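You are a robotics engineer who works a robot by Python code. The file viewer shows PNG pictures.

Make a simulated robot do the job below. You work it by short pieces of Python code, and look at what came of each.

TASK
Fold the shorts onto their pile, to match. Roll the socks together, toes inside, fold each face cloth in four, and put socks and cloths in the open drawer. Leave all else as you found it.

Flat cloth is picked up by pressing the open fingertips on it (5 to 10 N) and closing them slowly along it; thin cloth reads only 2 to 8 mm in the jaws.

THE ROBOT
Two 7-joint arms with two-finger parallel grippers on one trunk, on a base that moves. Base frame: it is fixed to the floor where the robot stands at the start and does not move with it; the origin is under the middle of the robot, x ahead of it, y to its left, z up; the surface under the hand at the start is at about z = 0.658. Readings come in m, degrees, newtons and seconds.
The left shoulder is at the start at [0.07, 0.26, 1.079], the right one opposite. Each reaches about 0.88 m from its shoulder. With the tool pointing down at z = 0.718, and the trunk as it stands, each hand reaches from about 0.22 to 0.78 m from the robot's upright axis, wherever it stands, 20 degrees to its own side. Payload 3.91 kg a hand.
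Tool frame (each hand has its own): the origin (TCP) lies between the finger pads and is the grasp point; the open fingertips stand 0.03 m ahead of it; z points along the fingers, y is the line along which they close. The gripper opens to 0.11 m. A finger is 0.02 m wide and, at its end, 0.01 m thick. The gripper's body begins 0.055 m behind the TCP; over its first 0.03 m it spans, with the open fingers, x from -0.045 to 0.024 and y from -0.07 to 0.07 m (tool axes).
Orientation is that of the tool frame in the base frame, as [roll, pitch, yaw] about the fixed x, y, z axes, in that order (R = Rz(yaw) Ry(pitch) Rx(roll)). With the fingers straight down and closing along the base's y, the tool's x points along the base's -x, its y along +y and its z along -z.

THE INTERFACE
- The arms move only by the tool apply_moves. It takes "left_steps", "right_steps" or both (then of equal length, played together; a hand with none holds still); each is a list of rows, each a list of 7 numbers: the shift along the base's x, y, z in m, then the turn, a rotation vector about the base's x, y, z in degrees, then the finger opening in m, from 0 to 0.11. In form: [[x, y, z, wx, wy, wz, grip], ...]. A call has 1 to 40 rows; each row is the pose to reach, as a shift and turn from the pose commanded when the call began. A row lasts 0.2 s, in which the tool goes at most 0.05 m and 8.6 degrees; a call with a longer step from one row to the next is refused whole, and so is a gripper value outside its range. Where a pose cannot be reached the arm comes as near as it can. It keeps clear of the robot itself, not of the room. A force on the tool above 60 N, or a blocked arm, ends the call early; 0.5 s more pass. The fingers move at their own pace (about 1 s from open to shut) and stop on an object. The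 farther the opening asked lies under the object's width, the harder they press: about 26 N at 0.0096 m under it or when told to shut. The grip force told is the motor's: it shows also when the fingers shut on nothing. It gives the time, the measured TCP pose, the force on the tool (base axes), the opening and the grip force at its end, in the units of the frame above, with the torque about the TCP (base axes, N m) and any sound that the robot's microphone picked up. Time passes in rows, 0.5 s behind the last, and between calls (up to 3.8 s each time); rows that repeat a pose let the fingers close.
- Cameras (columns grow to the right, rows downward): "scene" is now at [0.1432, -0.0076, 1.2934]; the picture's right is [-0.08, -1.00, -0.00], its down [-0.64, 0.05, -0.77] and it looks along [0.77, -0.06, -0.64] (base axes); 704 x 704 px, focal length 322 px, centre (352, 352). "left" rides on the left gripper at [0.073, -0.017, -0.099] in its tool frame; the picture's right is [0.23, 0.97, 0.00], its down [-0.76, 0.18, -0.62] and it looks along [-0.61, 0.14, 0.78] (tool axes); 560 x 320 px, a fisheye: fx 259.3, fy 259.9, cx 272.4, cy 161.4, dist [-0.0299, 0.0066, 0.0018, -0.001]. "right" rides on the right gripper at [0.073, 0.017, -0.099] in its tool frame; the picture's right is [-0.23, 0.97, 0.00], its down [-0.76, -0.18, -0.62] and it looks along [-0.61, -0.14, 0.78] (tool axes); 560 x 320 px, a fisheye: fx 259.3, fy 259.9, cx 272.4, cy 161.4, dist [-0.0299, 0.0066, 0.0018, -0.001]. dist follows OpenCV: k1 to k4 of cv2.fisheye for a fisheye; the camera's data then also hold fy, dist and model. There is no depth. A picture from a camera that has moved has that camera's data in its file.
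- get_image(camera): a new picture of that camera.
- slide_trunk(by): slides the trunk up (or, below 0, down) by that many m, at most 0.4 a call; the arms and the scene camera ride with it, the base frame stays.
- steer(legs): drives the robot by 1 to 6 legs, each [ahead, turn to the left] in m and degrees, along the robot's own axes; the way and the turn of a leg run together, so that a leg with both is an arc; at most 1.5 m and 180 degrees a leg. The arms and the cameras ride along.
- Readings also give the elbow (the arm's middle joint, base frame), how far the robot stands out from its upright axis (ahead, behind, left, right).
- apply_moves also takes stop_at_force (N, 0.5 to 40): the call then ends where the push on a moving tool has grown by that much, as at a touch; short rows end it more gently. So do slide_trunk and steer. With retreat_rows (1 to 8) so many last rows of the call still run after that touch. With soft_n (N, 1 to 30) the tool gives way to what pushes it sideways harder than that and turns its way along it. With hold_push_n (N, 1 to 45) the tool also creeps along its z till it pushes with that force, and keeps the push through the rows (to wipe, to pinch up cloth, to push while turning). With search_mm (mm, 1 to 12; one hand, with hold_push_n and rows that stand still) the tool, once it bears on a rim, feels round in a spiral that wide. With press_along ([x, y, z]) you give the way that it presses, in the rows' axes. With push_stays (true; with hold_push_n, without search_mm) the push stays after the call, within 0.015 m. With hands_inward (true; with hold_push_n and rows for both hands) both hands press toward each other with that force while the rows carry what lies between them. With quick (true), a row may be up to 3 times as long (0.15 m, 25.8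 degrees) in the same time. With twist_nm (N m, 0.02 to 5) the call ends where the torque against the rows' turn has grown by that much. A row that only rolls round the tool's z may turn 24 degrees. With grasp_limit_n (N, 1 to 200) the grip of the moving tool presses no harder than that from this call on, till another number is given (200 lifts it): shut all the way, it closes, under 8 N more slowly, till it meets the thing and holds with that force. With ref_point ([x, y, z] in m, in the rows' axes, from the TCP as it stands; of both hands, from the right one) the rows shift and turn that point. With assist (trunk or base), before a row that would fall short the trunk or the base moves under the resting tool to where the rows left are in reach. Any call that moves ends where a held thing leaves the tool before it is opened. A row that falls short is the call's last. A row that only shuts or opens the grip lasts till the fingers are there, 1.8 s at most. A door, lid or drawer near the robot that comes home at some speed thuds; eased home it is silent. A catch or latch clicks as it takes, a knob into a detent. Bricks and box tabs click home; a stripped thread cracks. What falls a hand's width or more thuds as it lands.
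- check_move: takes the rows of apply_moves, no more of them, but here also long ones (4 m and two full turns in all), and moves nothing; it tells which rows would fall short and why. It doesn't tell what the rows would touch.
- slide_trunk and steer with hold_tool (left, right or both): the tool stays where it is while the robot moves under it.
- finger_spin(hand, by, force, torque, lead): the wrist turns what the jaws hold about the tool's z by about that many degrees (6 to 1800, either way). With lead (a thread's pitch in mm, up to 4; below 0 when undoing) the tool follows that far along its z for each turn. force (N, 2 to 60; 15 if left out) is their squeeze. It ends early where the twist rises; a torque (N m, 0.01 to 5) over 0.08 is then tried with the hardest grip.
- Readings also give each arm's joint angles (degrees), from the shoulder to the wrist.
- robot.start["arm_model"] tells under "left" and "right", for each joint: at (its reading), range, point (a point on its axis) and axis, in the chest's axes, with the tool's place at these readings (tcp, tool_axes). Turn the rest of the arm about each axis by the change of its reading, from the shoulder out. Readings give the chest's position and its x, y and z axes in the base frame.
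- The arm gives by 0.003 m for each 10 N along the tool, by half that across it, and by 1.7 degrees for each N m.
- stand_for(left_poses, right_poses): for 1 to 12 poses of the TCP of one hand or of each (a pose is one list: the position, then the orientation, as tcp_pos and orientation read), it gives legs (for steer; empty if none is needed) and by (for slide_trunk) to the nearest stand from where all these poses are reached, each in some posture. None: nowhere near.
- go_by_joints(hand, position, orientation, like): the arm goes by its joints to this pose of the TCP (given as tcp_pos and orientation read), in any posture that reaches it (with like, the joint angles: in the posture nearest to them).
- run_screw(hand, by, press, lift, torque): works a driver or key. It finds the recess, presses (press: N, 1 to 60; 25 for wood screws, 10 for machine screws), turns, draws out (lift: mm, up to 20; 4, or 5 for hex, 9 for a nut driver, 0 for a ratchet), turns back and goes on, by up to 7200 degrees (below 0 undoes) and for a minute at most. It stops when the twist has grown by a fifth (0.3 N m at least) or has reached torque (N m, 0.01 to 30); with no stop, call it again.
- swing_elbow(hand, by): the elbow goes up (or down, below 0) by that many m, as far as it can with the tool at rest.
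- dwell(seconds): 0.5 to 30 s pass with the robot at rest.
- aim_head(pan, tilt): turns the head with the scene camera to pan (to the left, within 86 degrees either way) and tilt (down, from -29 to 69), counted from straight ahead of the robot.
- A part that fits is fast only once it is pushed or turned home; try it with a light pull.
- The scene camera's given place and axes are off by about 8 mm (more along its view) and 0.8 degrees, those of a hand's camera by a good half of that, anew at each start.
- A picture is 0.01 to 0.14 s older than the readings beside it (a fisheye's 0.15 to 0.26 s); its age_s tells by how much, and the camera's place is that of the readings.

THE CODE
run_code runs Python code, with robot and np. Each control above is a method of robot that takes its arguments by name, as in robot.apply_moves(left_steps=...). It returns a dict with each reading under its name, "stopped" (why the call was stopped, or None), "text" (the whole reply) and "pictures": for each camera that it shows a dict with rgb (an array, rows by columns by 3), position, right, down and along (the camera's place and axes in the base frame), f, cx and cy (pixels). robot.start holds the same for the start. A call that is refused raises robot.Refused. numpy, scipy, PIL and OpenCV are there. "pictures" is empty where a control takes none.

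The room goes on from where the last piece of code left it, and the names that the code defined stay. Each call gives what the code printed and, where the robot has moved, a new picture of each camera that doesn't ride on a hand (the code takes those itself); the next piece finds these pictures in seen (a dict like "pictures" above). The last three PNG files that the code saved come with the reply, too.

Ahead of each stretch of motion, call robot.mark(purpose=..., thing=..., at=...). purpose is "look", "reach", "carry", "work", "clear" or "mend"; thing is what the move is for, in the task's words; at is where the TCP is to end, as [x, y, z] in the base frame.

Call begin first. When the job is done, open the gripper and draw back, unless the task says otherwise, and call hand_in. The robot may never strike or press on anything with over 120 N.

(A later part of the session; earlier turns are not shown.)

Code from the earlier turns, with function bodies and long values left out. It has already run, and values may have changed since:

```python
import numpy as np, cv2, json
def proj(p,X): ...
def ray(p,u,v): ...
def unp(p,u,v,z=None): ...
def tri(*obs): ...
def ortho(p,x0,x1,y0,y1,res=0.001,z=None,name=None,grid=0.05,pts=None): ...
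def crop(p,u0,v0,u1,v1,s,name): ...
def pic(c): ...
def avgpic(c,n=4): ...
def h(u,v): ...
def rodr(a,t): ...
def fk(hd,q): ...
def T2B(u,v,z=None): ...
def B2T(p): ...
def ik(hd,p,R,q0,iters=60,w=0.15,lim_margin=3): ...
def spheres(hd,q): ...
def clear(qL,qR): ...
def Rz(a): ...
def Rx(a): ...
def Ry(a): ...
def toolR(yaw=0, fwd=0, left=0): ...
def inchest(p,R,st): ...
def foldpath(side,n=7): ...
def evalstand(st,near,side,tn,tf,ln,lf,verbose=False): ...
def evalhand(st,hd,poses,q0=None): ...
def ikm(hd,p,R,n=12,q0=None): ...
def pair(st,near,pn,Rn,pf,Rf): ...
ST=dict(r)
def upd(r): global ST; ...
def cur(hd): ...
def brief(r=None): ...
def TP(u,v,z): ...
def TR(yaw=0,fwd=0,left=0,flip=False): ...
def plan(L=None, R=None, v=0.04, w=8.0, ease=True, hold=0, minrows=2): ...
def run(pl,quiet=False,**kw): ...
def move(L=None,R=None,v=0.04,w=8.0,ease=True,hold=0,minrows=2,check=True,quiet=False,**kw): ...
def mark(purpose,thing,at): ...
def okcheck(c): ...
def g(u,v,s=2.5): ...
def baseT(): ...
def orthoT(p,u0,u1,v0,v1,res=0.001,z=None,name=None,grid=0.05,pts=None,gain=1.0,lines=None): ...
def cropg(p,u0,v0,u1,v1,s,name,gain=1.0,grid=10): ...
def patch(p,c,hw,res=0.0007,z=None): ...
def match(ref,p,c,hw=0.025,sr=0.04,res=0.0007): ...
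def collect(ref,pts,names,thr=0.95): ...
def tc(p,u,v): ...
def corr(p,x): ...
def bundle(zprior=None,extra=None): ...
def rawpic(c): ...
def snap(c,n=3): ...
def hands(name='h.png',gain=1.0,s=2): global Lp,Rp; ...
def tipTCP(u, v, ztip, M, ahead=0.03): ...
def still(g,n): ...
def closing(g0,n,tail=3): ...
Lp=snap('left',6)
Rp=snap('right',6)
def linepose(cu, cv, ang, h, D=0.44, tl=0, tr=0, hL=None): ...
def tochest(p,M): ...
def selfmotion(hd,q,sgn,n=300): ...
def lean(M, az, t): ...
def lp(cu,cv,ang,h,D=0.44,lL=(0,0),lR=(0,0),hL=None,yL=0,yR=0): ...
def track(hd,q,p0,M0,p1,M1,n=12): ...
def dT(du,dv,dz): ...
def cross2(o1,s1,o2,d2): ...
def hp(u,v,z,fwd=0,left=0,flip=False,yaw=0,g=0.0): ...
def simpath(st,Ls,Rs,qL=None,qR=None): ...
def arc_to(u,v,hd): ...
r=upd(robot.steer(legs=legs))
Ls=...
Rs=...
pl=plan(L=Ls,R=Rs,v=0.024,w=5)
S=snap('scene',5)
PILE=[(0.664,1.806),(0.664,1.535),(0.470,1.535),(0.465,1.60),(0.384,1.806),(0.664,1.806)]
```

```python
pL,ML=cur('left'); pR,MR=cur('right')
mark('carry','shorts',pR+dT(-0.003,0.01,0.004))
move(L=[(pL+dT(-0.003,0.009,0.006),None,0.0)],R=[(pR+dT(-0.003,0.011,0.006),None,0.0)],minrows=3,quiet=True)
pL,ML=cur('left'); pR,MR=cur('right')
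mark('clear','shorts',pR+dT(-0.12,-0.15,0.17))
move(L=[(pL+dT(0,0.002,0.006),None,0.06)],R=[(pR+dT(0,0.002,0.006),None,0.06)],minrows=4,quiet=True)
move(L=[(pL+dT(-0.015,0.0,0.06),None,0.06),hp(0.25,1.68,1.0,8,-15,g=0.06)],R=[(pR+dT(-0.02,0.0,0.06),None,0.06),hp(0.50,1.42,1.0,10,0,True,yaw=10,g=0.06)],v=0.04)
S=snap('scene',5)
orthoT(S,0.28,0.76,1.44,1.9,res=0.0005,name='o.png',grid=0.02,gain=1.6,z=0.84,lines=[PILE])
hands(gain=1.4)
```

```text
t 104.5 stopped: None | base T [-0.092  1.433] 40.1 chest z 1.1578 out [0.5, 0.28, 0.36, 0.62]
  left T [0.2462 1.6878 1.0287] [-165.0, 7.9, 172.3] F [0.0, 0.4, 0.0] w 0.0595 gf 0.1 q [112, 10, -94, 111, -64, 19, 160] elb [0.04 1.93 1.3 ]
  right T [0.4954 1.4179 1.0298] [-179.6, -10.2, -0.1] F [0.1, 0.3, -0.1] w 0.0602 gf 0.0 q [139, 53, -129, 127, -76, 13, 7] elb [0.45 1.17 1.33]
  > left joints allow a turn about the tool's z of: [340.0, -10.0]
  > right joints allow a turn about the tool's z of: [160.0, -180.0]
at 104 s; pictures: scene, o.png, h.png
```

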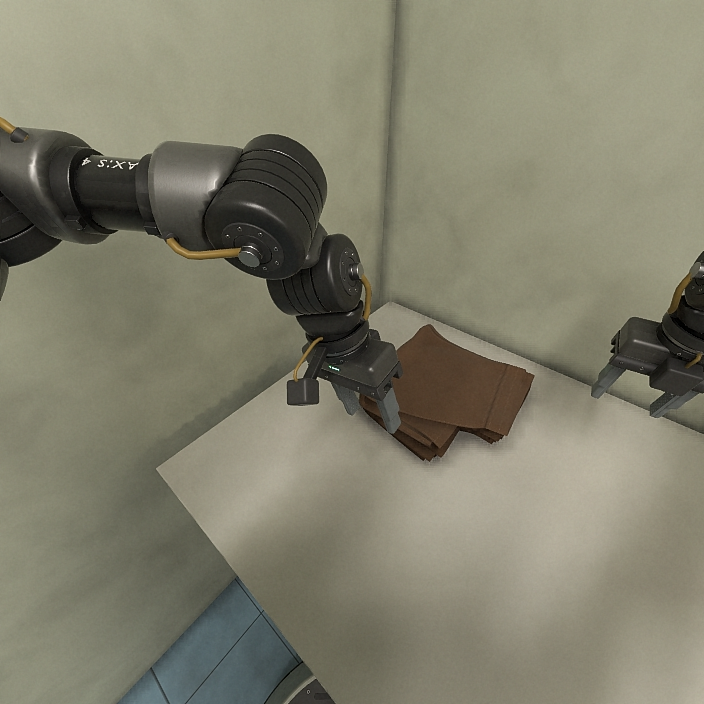

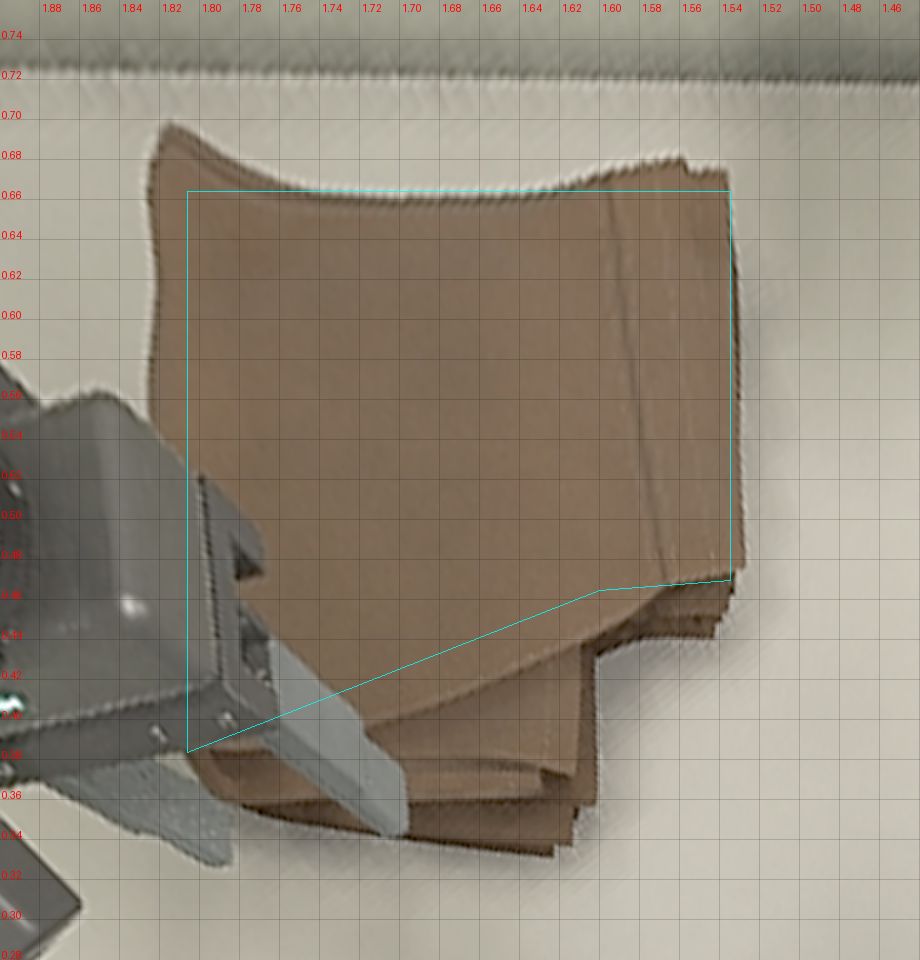

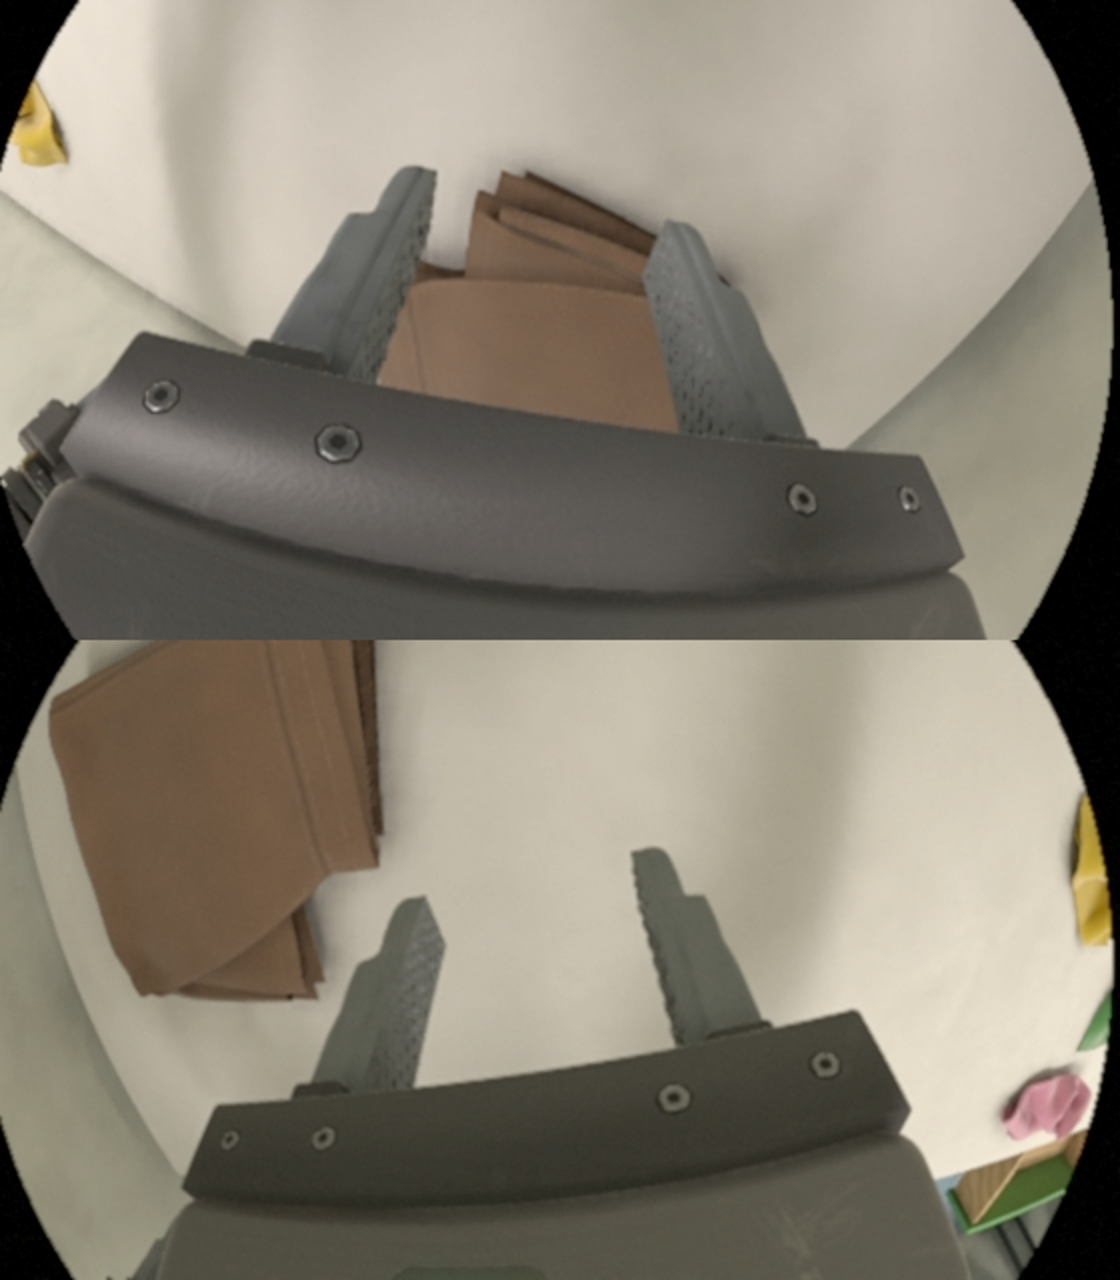

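```python
mark('reach','socks',TP(0.3,0.3,1.03))
r=upd(robot.steer(legs=[[-0.2,-45]])); brief()
legs=arc_to(-0.135,0.755,-35); print(legs)
r=upd(robot.steer(legs=legs)); brief()
S=snap('scene',5)
orthoT(S,-0.4,0.78,-0.1,1.0,res=0.001,name='o.png',grid=0.05,gain=1.2);
```

```text
t 107.3 stopped: None | base T [-0.28   1.372] -4.6 chest z 1.1578 out [0.5, 0.28, 0.36, 0.63]
  left T [0.1375 1.3155 1.0296] [-165.0, 7.9, 127.3] F [0.1, 0.2, 0.0] w 0.0595 gf 0.1 q [112, 10, -94, 111, -64, 19, 159] elb [0.16 1.63 1.3 ]
  right T [0.1268 0.9479 1.0298] [-179.7, -10.1, -44.7] F [0.2, 0.1, -0.1] w 0.0602 gf 0.1 q [139, 53, -129, 127, -76, 13, 7] elb [-0.08  0.81  1.33]
[[0, -113.86971002571059], [0.6937682775190431, 83.46971002571058]]
t 116.5 stopped: None | base T [-0.131  0.751] -34.8 chest z 1.1578 out [0.5, 0.28, 0.36, 0.62]
  left T [0.2021 0.4912 1.0288] [-164.9, 7.8, 97.2] F [0.3, 0.1, 0.0] w 0.0595 gf 0.1 q [112, 10, -94, 111, -64, 19, 159] elb [0.38 0.75 1.3 ]
  right T [0.0088 0.1783 1.0295] [-179.7, -10.1, -74.8] F [0.2, 0.0, -0.3] w 0.0602 gf 0.1 q [138, 53, -129, 127, -76, 13, 7] elb [-0.24  0.16  1.33]
  > cut short: leg 2
at 116 s; pictures: scene, o.png
```

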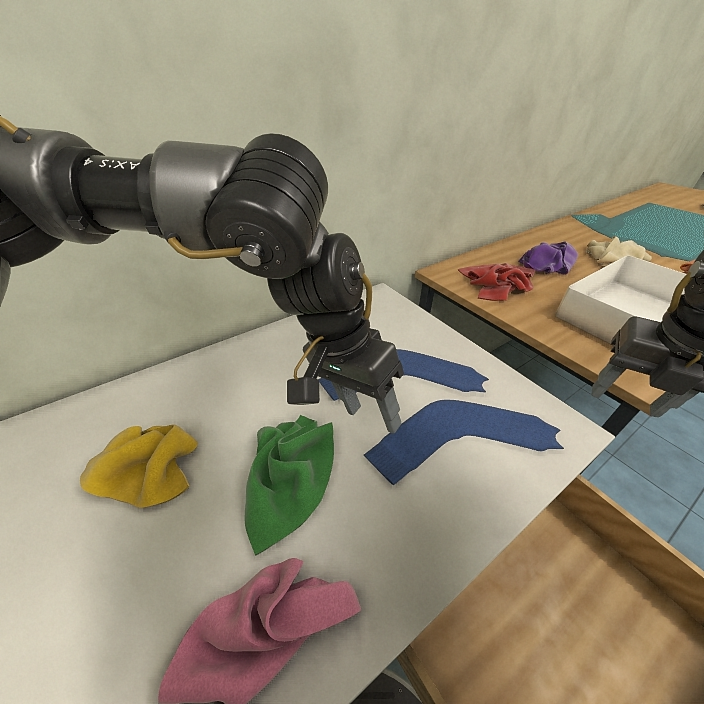

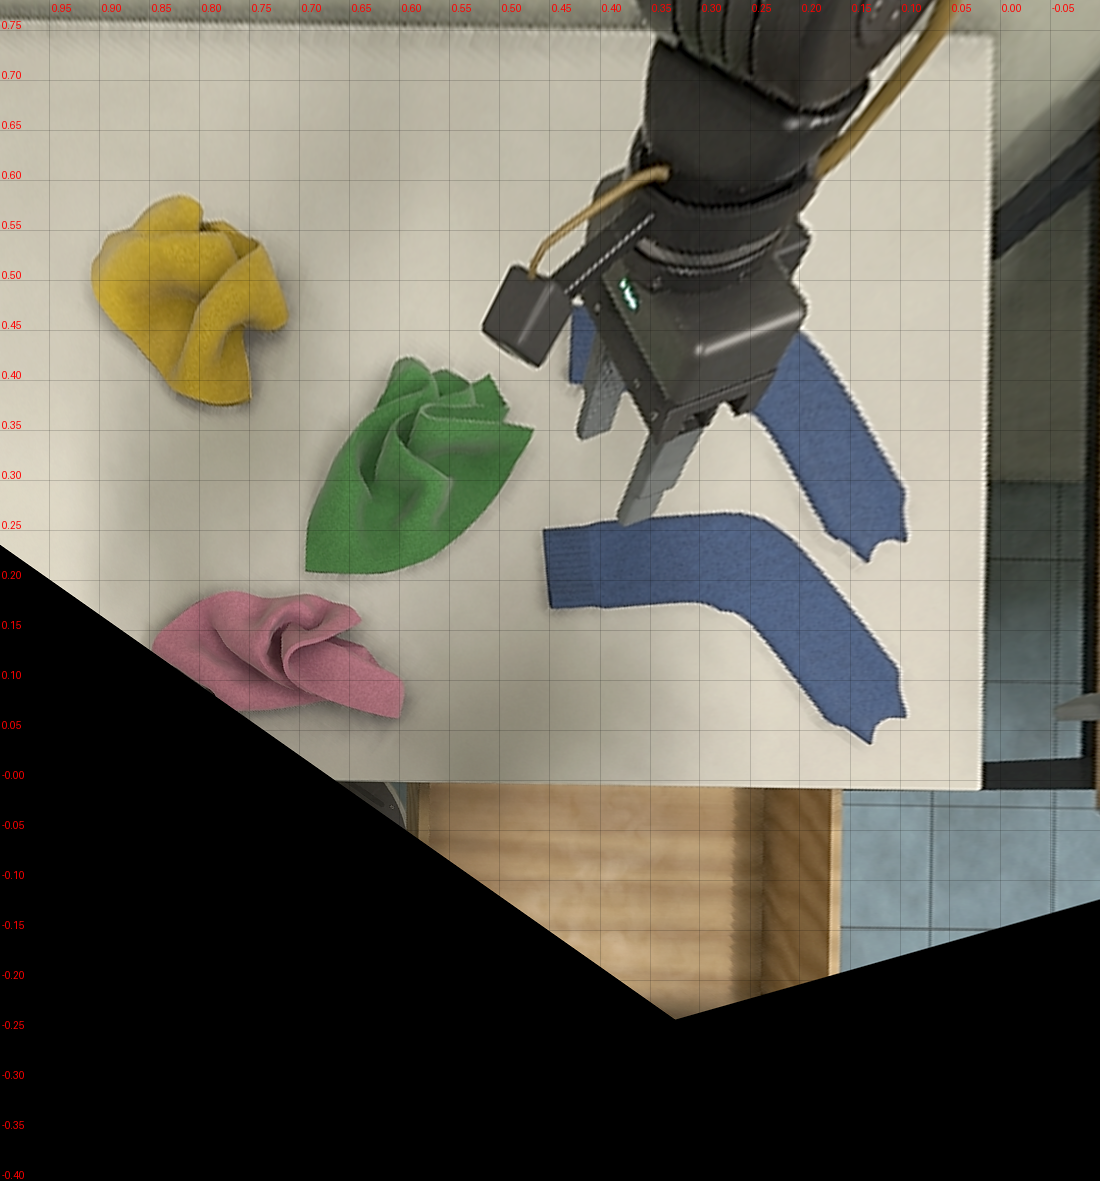

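```python
wl=hp(0.435,0.398,0.86,15,0,True,yaw=-5.6,g=0.045); wr=hp(0.264,0.136,0.86,8,0,True,yaw=-56.6,g=0.045)
mark('reach','socks',wl[0])
mid=hp(0.36,0.45,0.95,10,0,True,yaw=35,g=0.05)
move(L=[mid,wl],R=[hp(0.19,0.15,0.93,8,0,True,yaw=-60,g=0.05),wr],v=0.04)
hands(gain=1.3)
orthoT(Lp,0.36,0.54,0.2,0.48,res=0.0004,name='o.png',grid=0.02,gain=1.4)
orthoT(Rp,0.0,0.46,0.04,0.36,res=0.0005,name='o2.png',grid=0.02,gain=1.4);
```

```text
t 120.5 stopped: None | base T [-0.131  0.751] -34.8 chest z 1.1586 out [0.74, 0.28, 0.33, 0.45]
  left T [0.4272 0.3985 0.8895] [180.0, -14.9, -15.5] F [-0.1, -0.1, 0.1] w 0.0444 gf 0.0 q [101, -12, -127, 53, -66, 17, 8] elb [0.31 0.63 1.21]
  right T [0.2613 0.1402 0.8897] [-179.9, -8.1, -66.6] F [0.1, 0.1, -0.1] w 0.0441 gf 0.1 q [104, 20, -127, 67, -62, 16, -18] elb [0.01 0.21 1.23]
  > left joints allow a turn about the tool's z of: [190.0, -180.0]
  > right joints allow a turn about the tool's z of: [200.0, -160.0]
at 121 s; pictures: scene, h.png, o.png, o2.png
```

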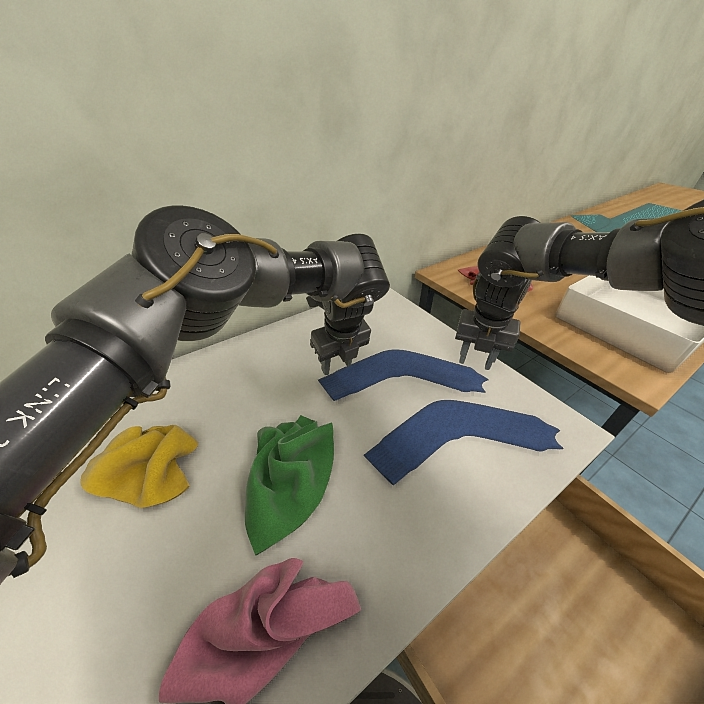

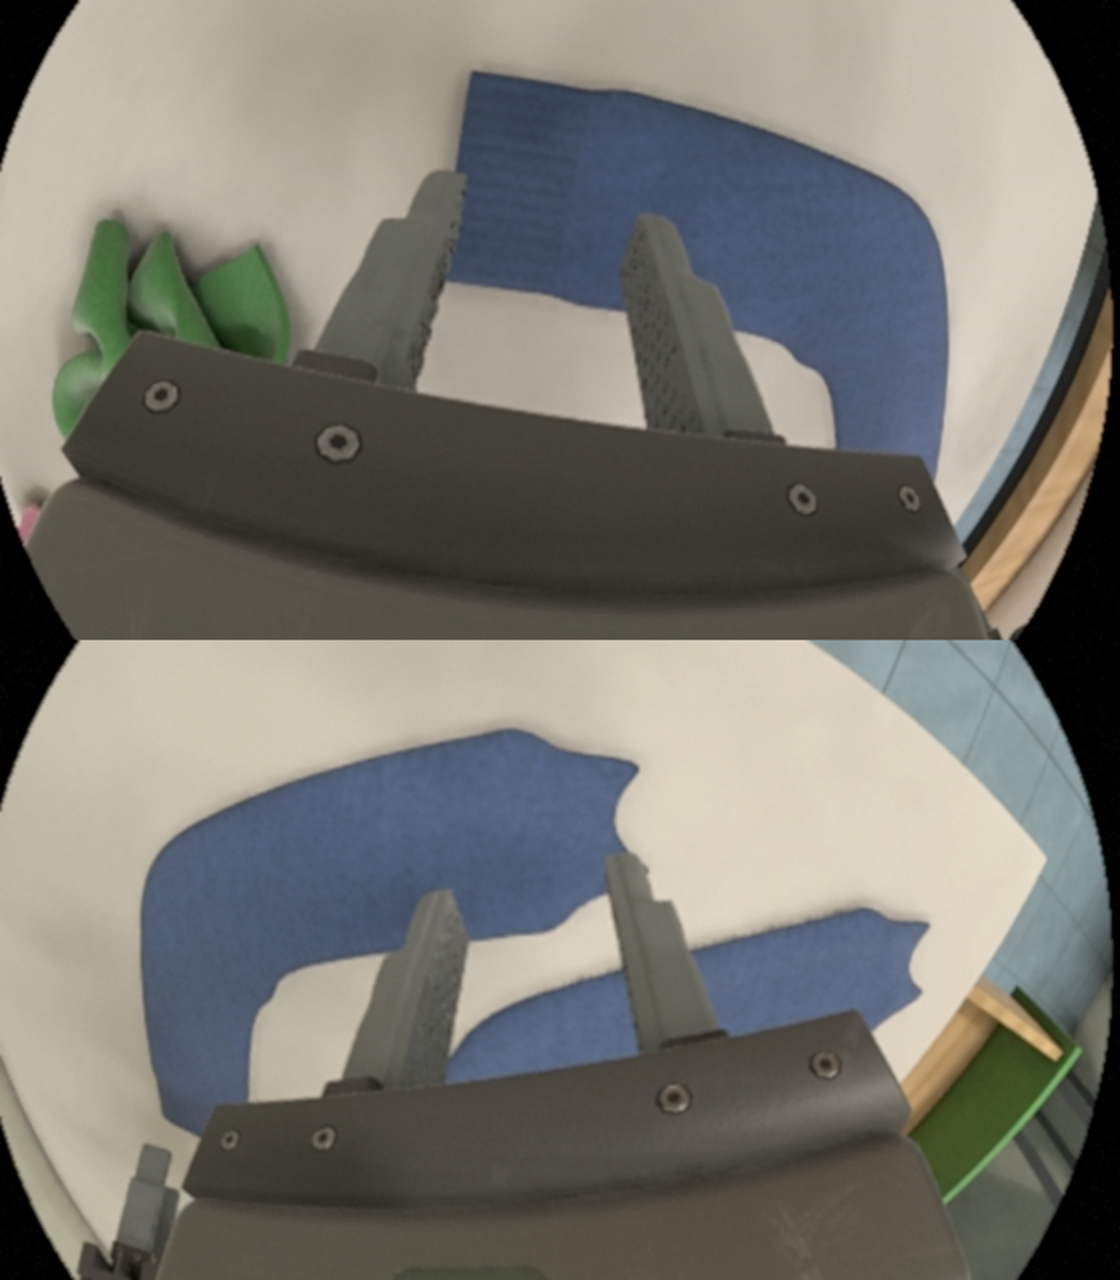

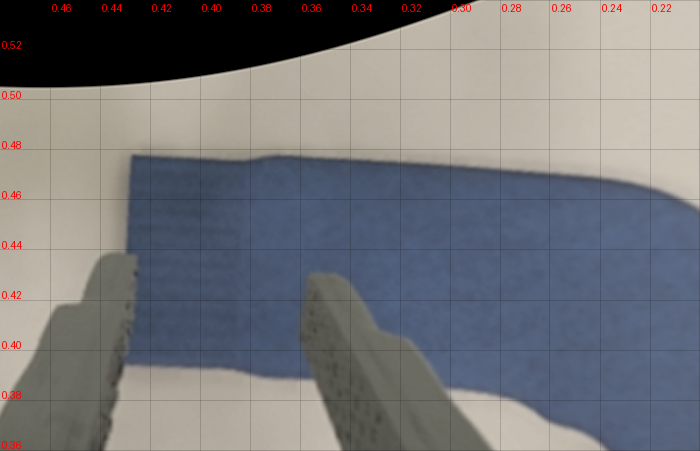

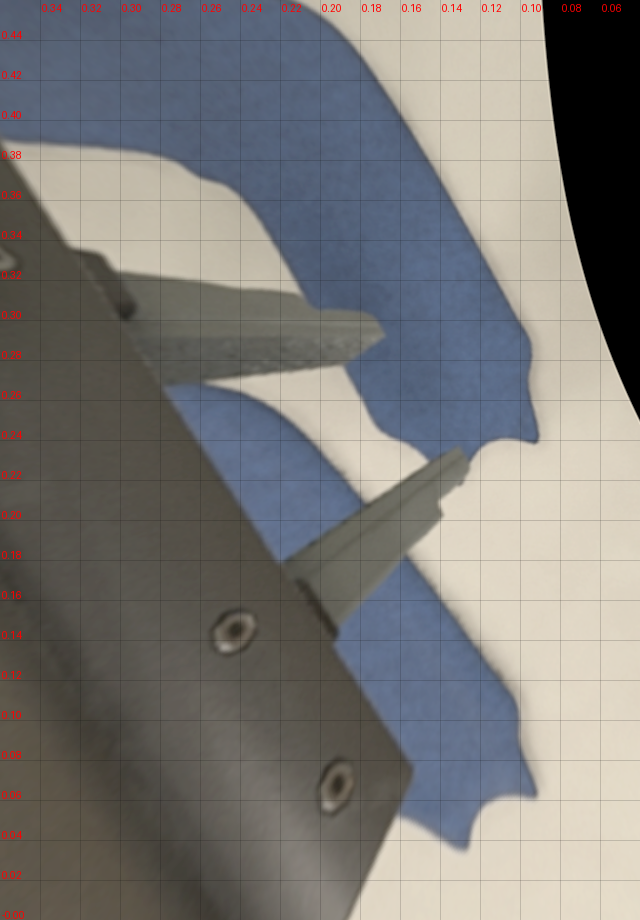

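```python
def pinchrows(g0,shift=(0,0,0),n0=5,n=5,tail=2):
    sh=np.array(shift,float); rows=still(g0,n0)
    for s in np.linspace(0,1,n+1)[1:]: rows.append(list(sh*s)+[0,0,0,float(g0*(1-s))])
    return rows+[rows[-1]]*tail
def az(a,d=1.0): return dT(d*np.cos(np.radians(a)),d*np.sin(np.radians(a)),0)
wl=hp(0.438,0.392,0.813,15,0,True,yaw=-3,g=0.045); wr=hp(0.270,0.139,0.812,8,0,True,yaw=-56.6,g=0.045)
mark('reach','socks',wl[0]-[0,0,0.01])
move(L=[wl],R=[wr],v=0.025,quiet=True)
run(dict(left_steps=pinchrows(0.045,az(-93,0.019)),right_steps=pinchrows(0.045,az(33.4,0.019))),hold_push_n=7)
hands(gain=1.3)
```

```text
t 125.1 stopped: None | base T [-0.131  0.751] -34.8 chest z 1.158 out [0.75, 0.28, 0.33, 0.42]
  left T [0.432  0.375  0.8338] [180.0, -15.4, -12.9] F [1.2, 0.8, 6.9] w 0.0032 gf 25.6 q [90, -22, -136, 28, -65, 24, 1] elb [0.26 0.6  1.14]
  right T [0.2838 0.1515 0.833 ] [179.9, -8.2, -66.1] F [-1.5, -0.3, 7.5] w 0.0032 gf 25.9 q [95, 15, -124, 57, -61, 14, -22] elb [0.04 0.22 1.18]
  > left joints allow a turn about the tool's z of: [180.0, -180.0]
  > right joints allow a turn about the tool's z of: [210.0, -160.0]
at 125 s; pictures: scene, h.png
```

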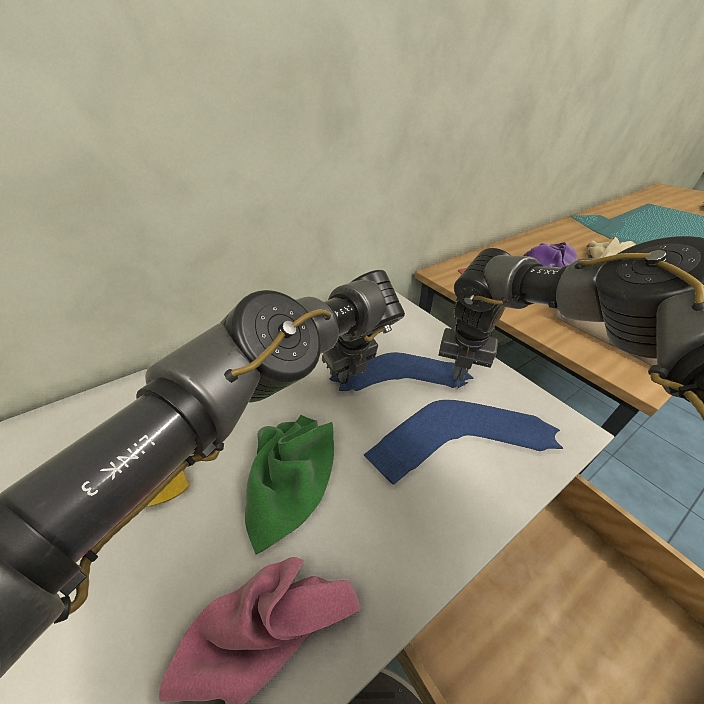

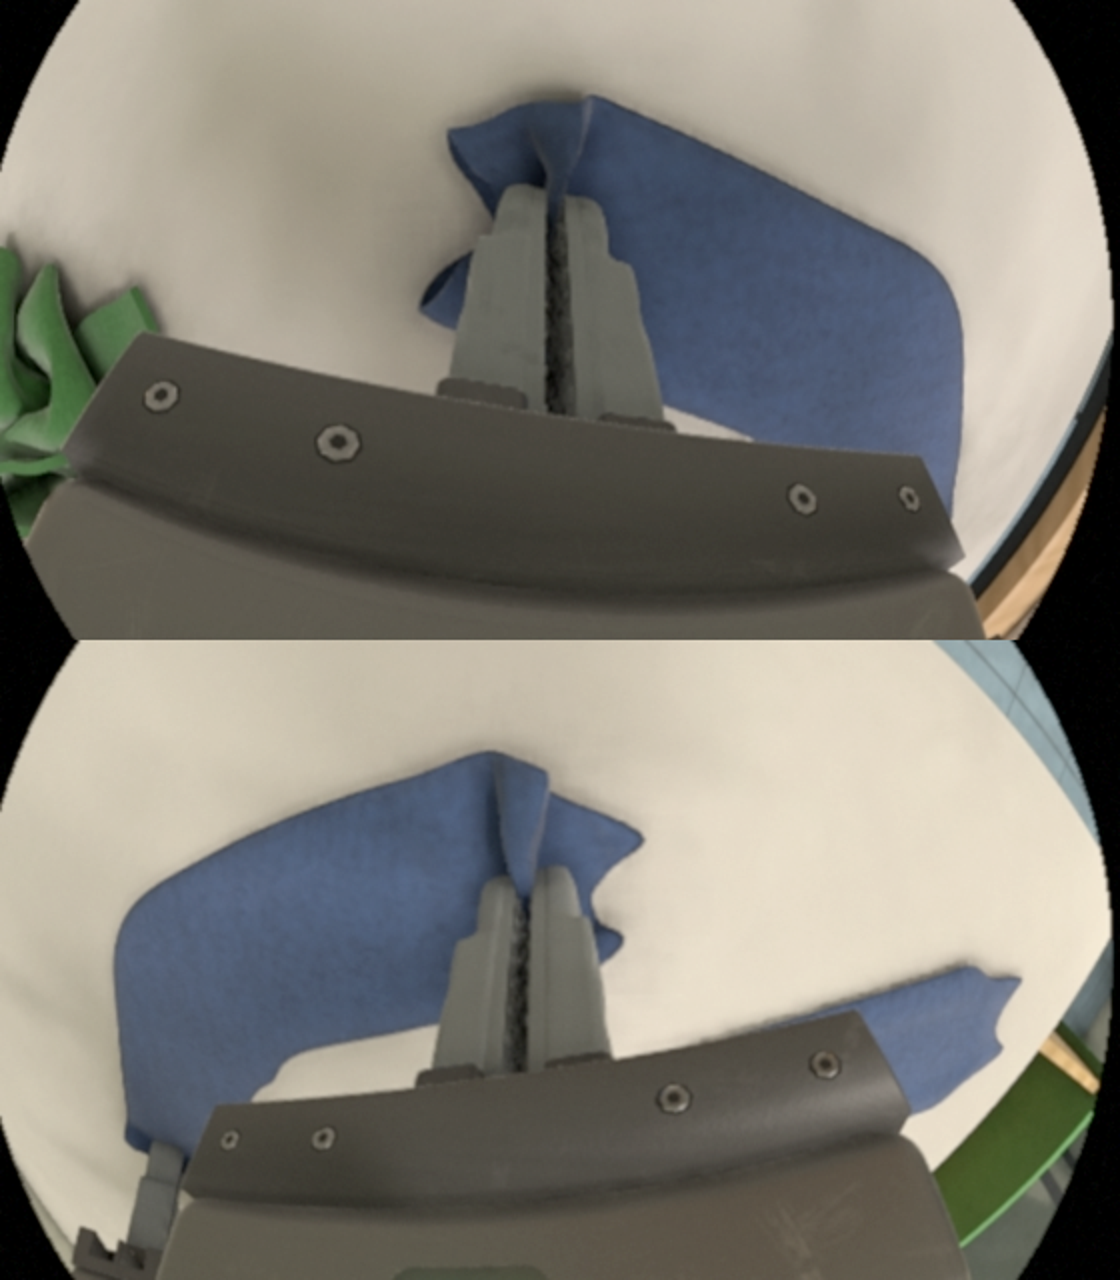

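```python
def tipT(hd):
    p,M=cur(hd); return B2T(p+M[:,2]*0.03)
def rigid(a0,a1,b0,b1):
    a0,a1,b0,b1=map(np.array,(a0,a1,b0,b1)); da=a1-a0; db=b1-b0; th=np.arctan2(db[1],db[0])-np.arctan2(da[1],da[0])
    Rm=np.array([[np.cos(th),-np.sin(th)],[np.sin(th),np.cos(th)]]); return (lambda p: Rm@(np.array(p[:2])-(a0+a1)/2)+(b0+b1)/2),np.degrees(th)
f,th=rigid((0.229,0.1125),(0.436,0.429),(0.05,0.112),(0.212,0.452)); print(th)
a=tipT('left'); b=tipT('right'); A=f(a); B=f(b); print(a,A,b,B)
def way(p,P,s,z,fw,y0): 
    q=np.array(p[:2])*(1-s)+P*s; return hp(q[0],q[1],z,fw,0,True,yaw=y0+th*s)
Ls=[way(a,A,0.08,0.85,14,-3),way(a,A,0.4,0.885,10,-3),way(a,A,0.75,0.865,5,-3),way(a,A,0.95,0.825,2,-3),way(a,A,1,0.812,0,-3)]
Rs=[way(b,B,0.08,0.85,8,-56.6),way(b,B,0.4,0.885,5,-56.6),way(b,B,0.75,0.865,2,-56.6),way(b,B,0.95,0.825,0,-56.6),way(b,B,1,0.812,0,-56.6)]
mark('carry','socks',Ls[-1][0])
move(L=Ls,R=Rs,v=0.025,w=5)
hands(gain=1.3)
S=snap('scene',4)
NS=[(0.251,0.456),(0.172,0.448),(0.176,0.29),(0.163,0.258),(0.055,0.17),(0.037,0.129),(0.063,0.094),(0.11,0.102),(0.245,0.215),(0.266,0.26),(0.251,0.456)]
orthoT(S,0.0,0.34,0.04,0.52,res=0.0005,name='o2.png',grid=0.02,gain=1.4,lines=[NS]);
```

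```text
7.709400969549314
[0.43992306 0.37453408 0.80487714] [0.22352957 0.39925667] [0.28610734 0.14796023 0.80330676] [0.10149877 0.15409658]
t 128.3 stopped: None | base T [-0.131  0.751] -34.8 chest z 1.1578 out [0.63, 0.28, 0.33, 0.58]
  left T [0.2235 0.3981 0.839 ] [179.8, 0.6, -5.3] F [0.2, -0.5, 3.5] w 0.0032 gf 26.5 q [95, -15, -112, 72, -69, 12, 38] elb [0.29 0.61 1.18]
  right T [0.1019 0.1534 0.8375] [179.9, 0.4, -59.3] F [0.5, 0.0, 0.5] w 0.0032 gf 25.8 q [101, 42, -122, 96, -65, 6, -23] elb [-0.11  0.13  1.2 ]
  > left joints allow a turn about the tool's z of: [140.0, -140.0]
  > right joints allow a turn about the tool's z of: [200.0, -150.0]
at 128 s; pictures: scene, h.png, o2.png
```

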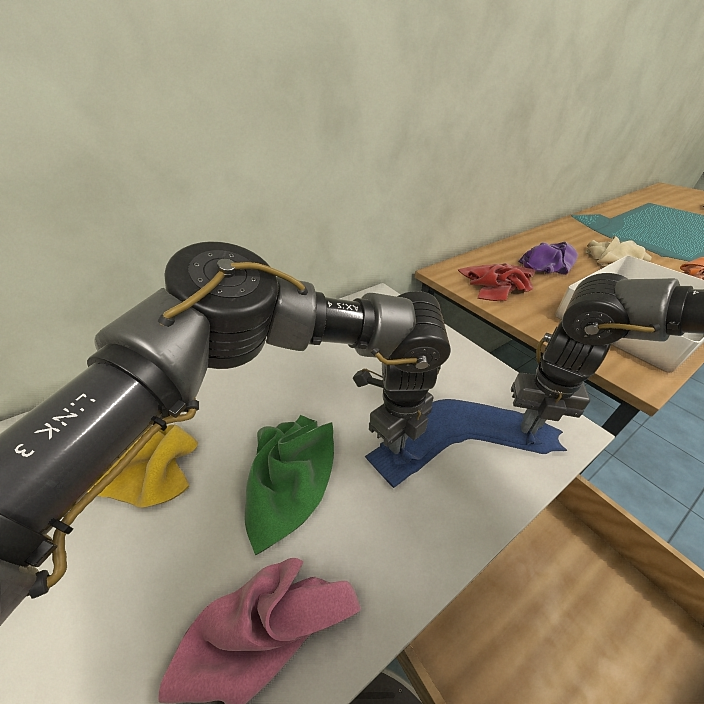

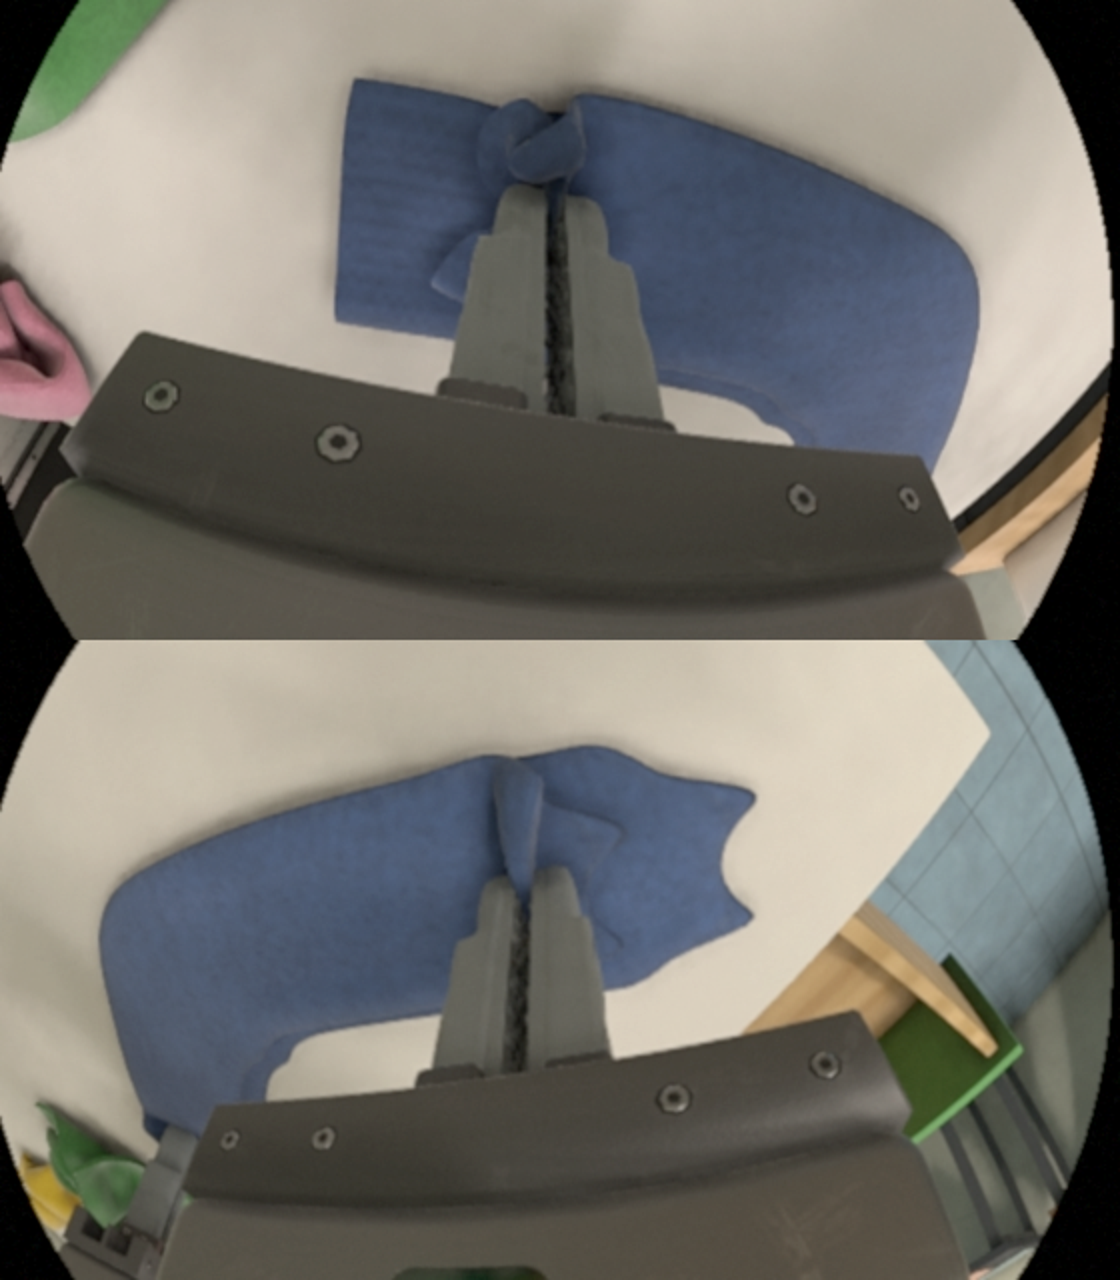

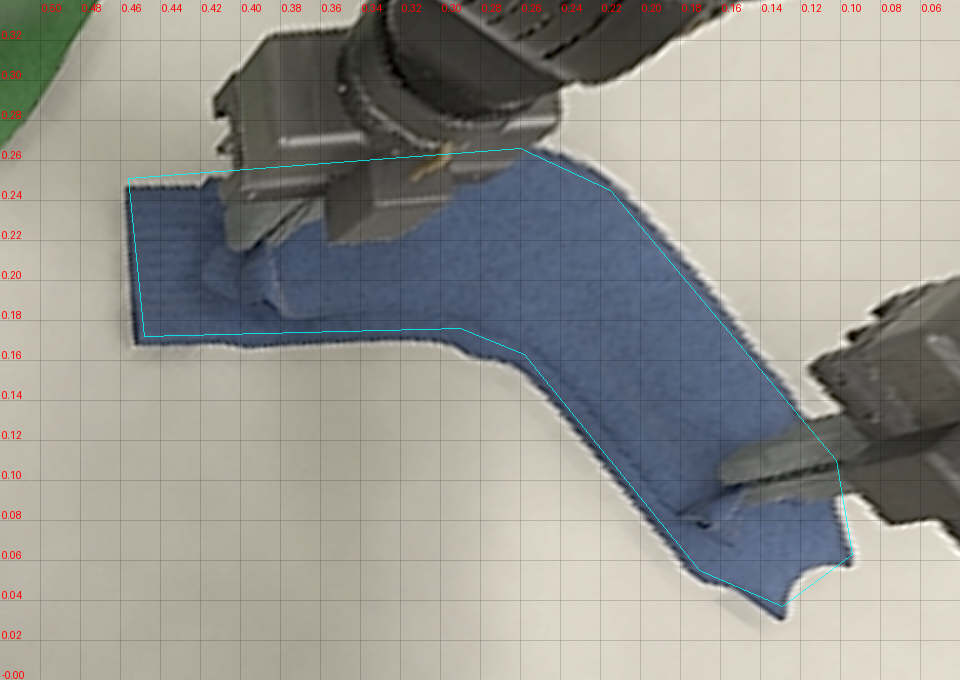

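```python
pL,ML=cur('left'); pR,MR=cur('right')
mark('clear','socks',pL+dT(0,0.08,0.12))
sL=dT(-0.008,0.002,0.006); sR=dT(-0.006,0.002,0.005)
move(L=[(pL+sL,None,0.0)],R=[(pR+sR,None,0.0)],minrows=2,quiet=True)
move(L=[(pL+sL+az(94,0.022)+[0,0,0.003],None,0.05)],R=[(pR+sR+az(221,0.022)+[0,0,0.002],None,0.05)],minrows=5,quiet=True)
move(L=[(pL+sL+az(94,0.03)+[0,0,0.05],None,0.05),hp(0.27,0.56,0.98,0,0,True,yaw=0,g=0.05)],R=[(pR+sR+az(221,0.03)+[0,0,0.05],None,0.05),hp(0.04,0.10,0.90,0,0,True,yaw=-49,g=0.05)],v=0.035)
hands(gain=1.3)
S=snap('scene',4)
orthoT(S,0.0,0.34,0.04,0.52,res=0.0005,name='o2.png',grid=0.02,gain=1.4,lines=[NS]);
```

```text
t 133.3 stopped: None | base T [-0.131  0.751] -34.8 chest z 1.1576 out [0.6, 0.28, 0.38, 0.63]
  left T [0.2705 0.5603 1.0103] [-179.9, 0.0, -9.6] F [0.0, 0.0, 0.2] w 0.0504 gf 0.0 q [119, 12, -104, 115, -71, 22, 48] elb [0.38 0.77 1.33]
  right T [0.0402 0.1005 0.9302] [-179.8, 0.0, -58.9] F [0.3, 0.0, 0.0] w 0.05 gf 0.0 q [115, 52, -124, 98, -74, 13, -33] elb [-0.19  0.13  1.25]
  > left joints allow a turn about the tool's z of: [220.0, -120.0]
  > right joints allow a turn about the tool's z of: [200.0, -140.0]
at 133 s; pictures: scene, h.png, o2.png
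```

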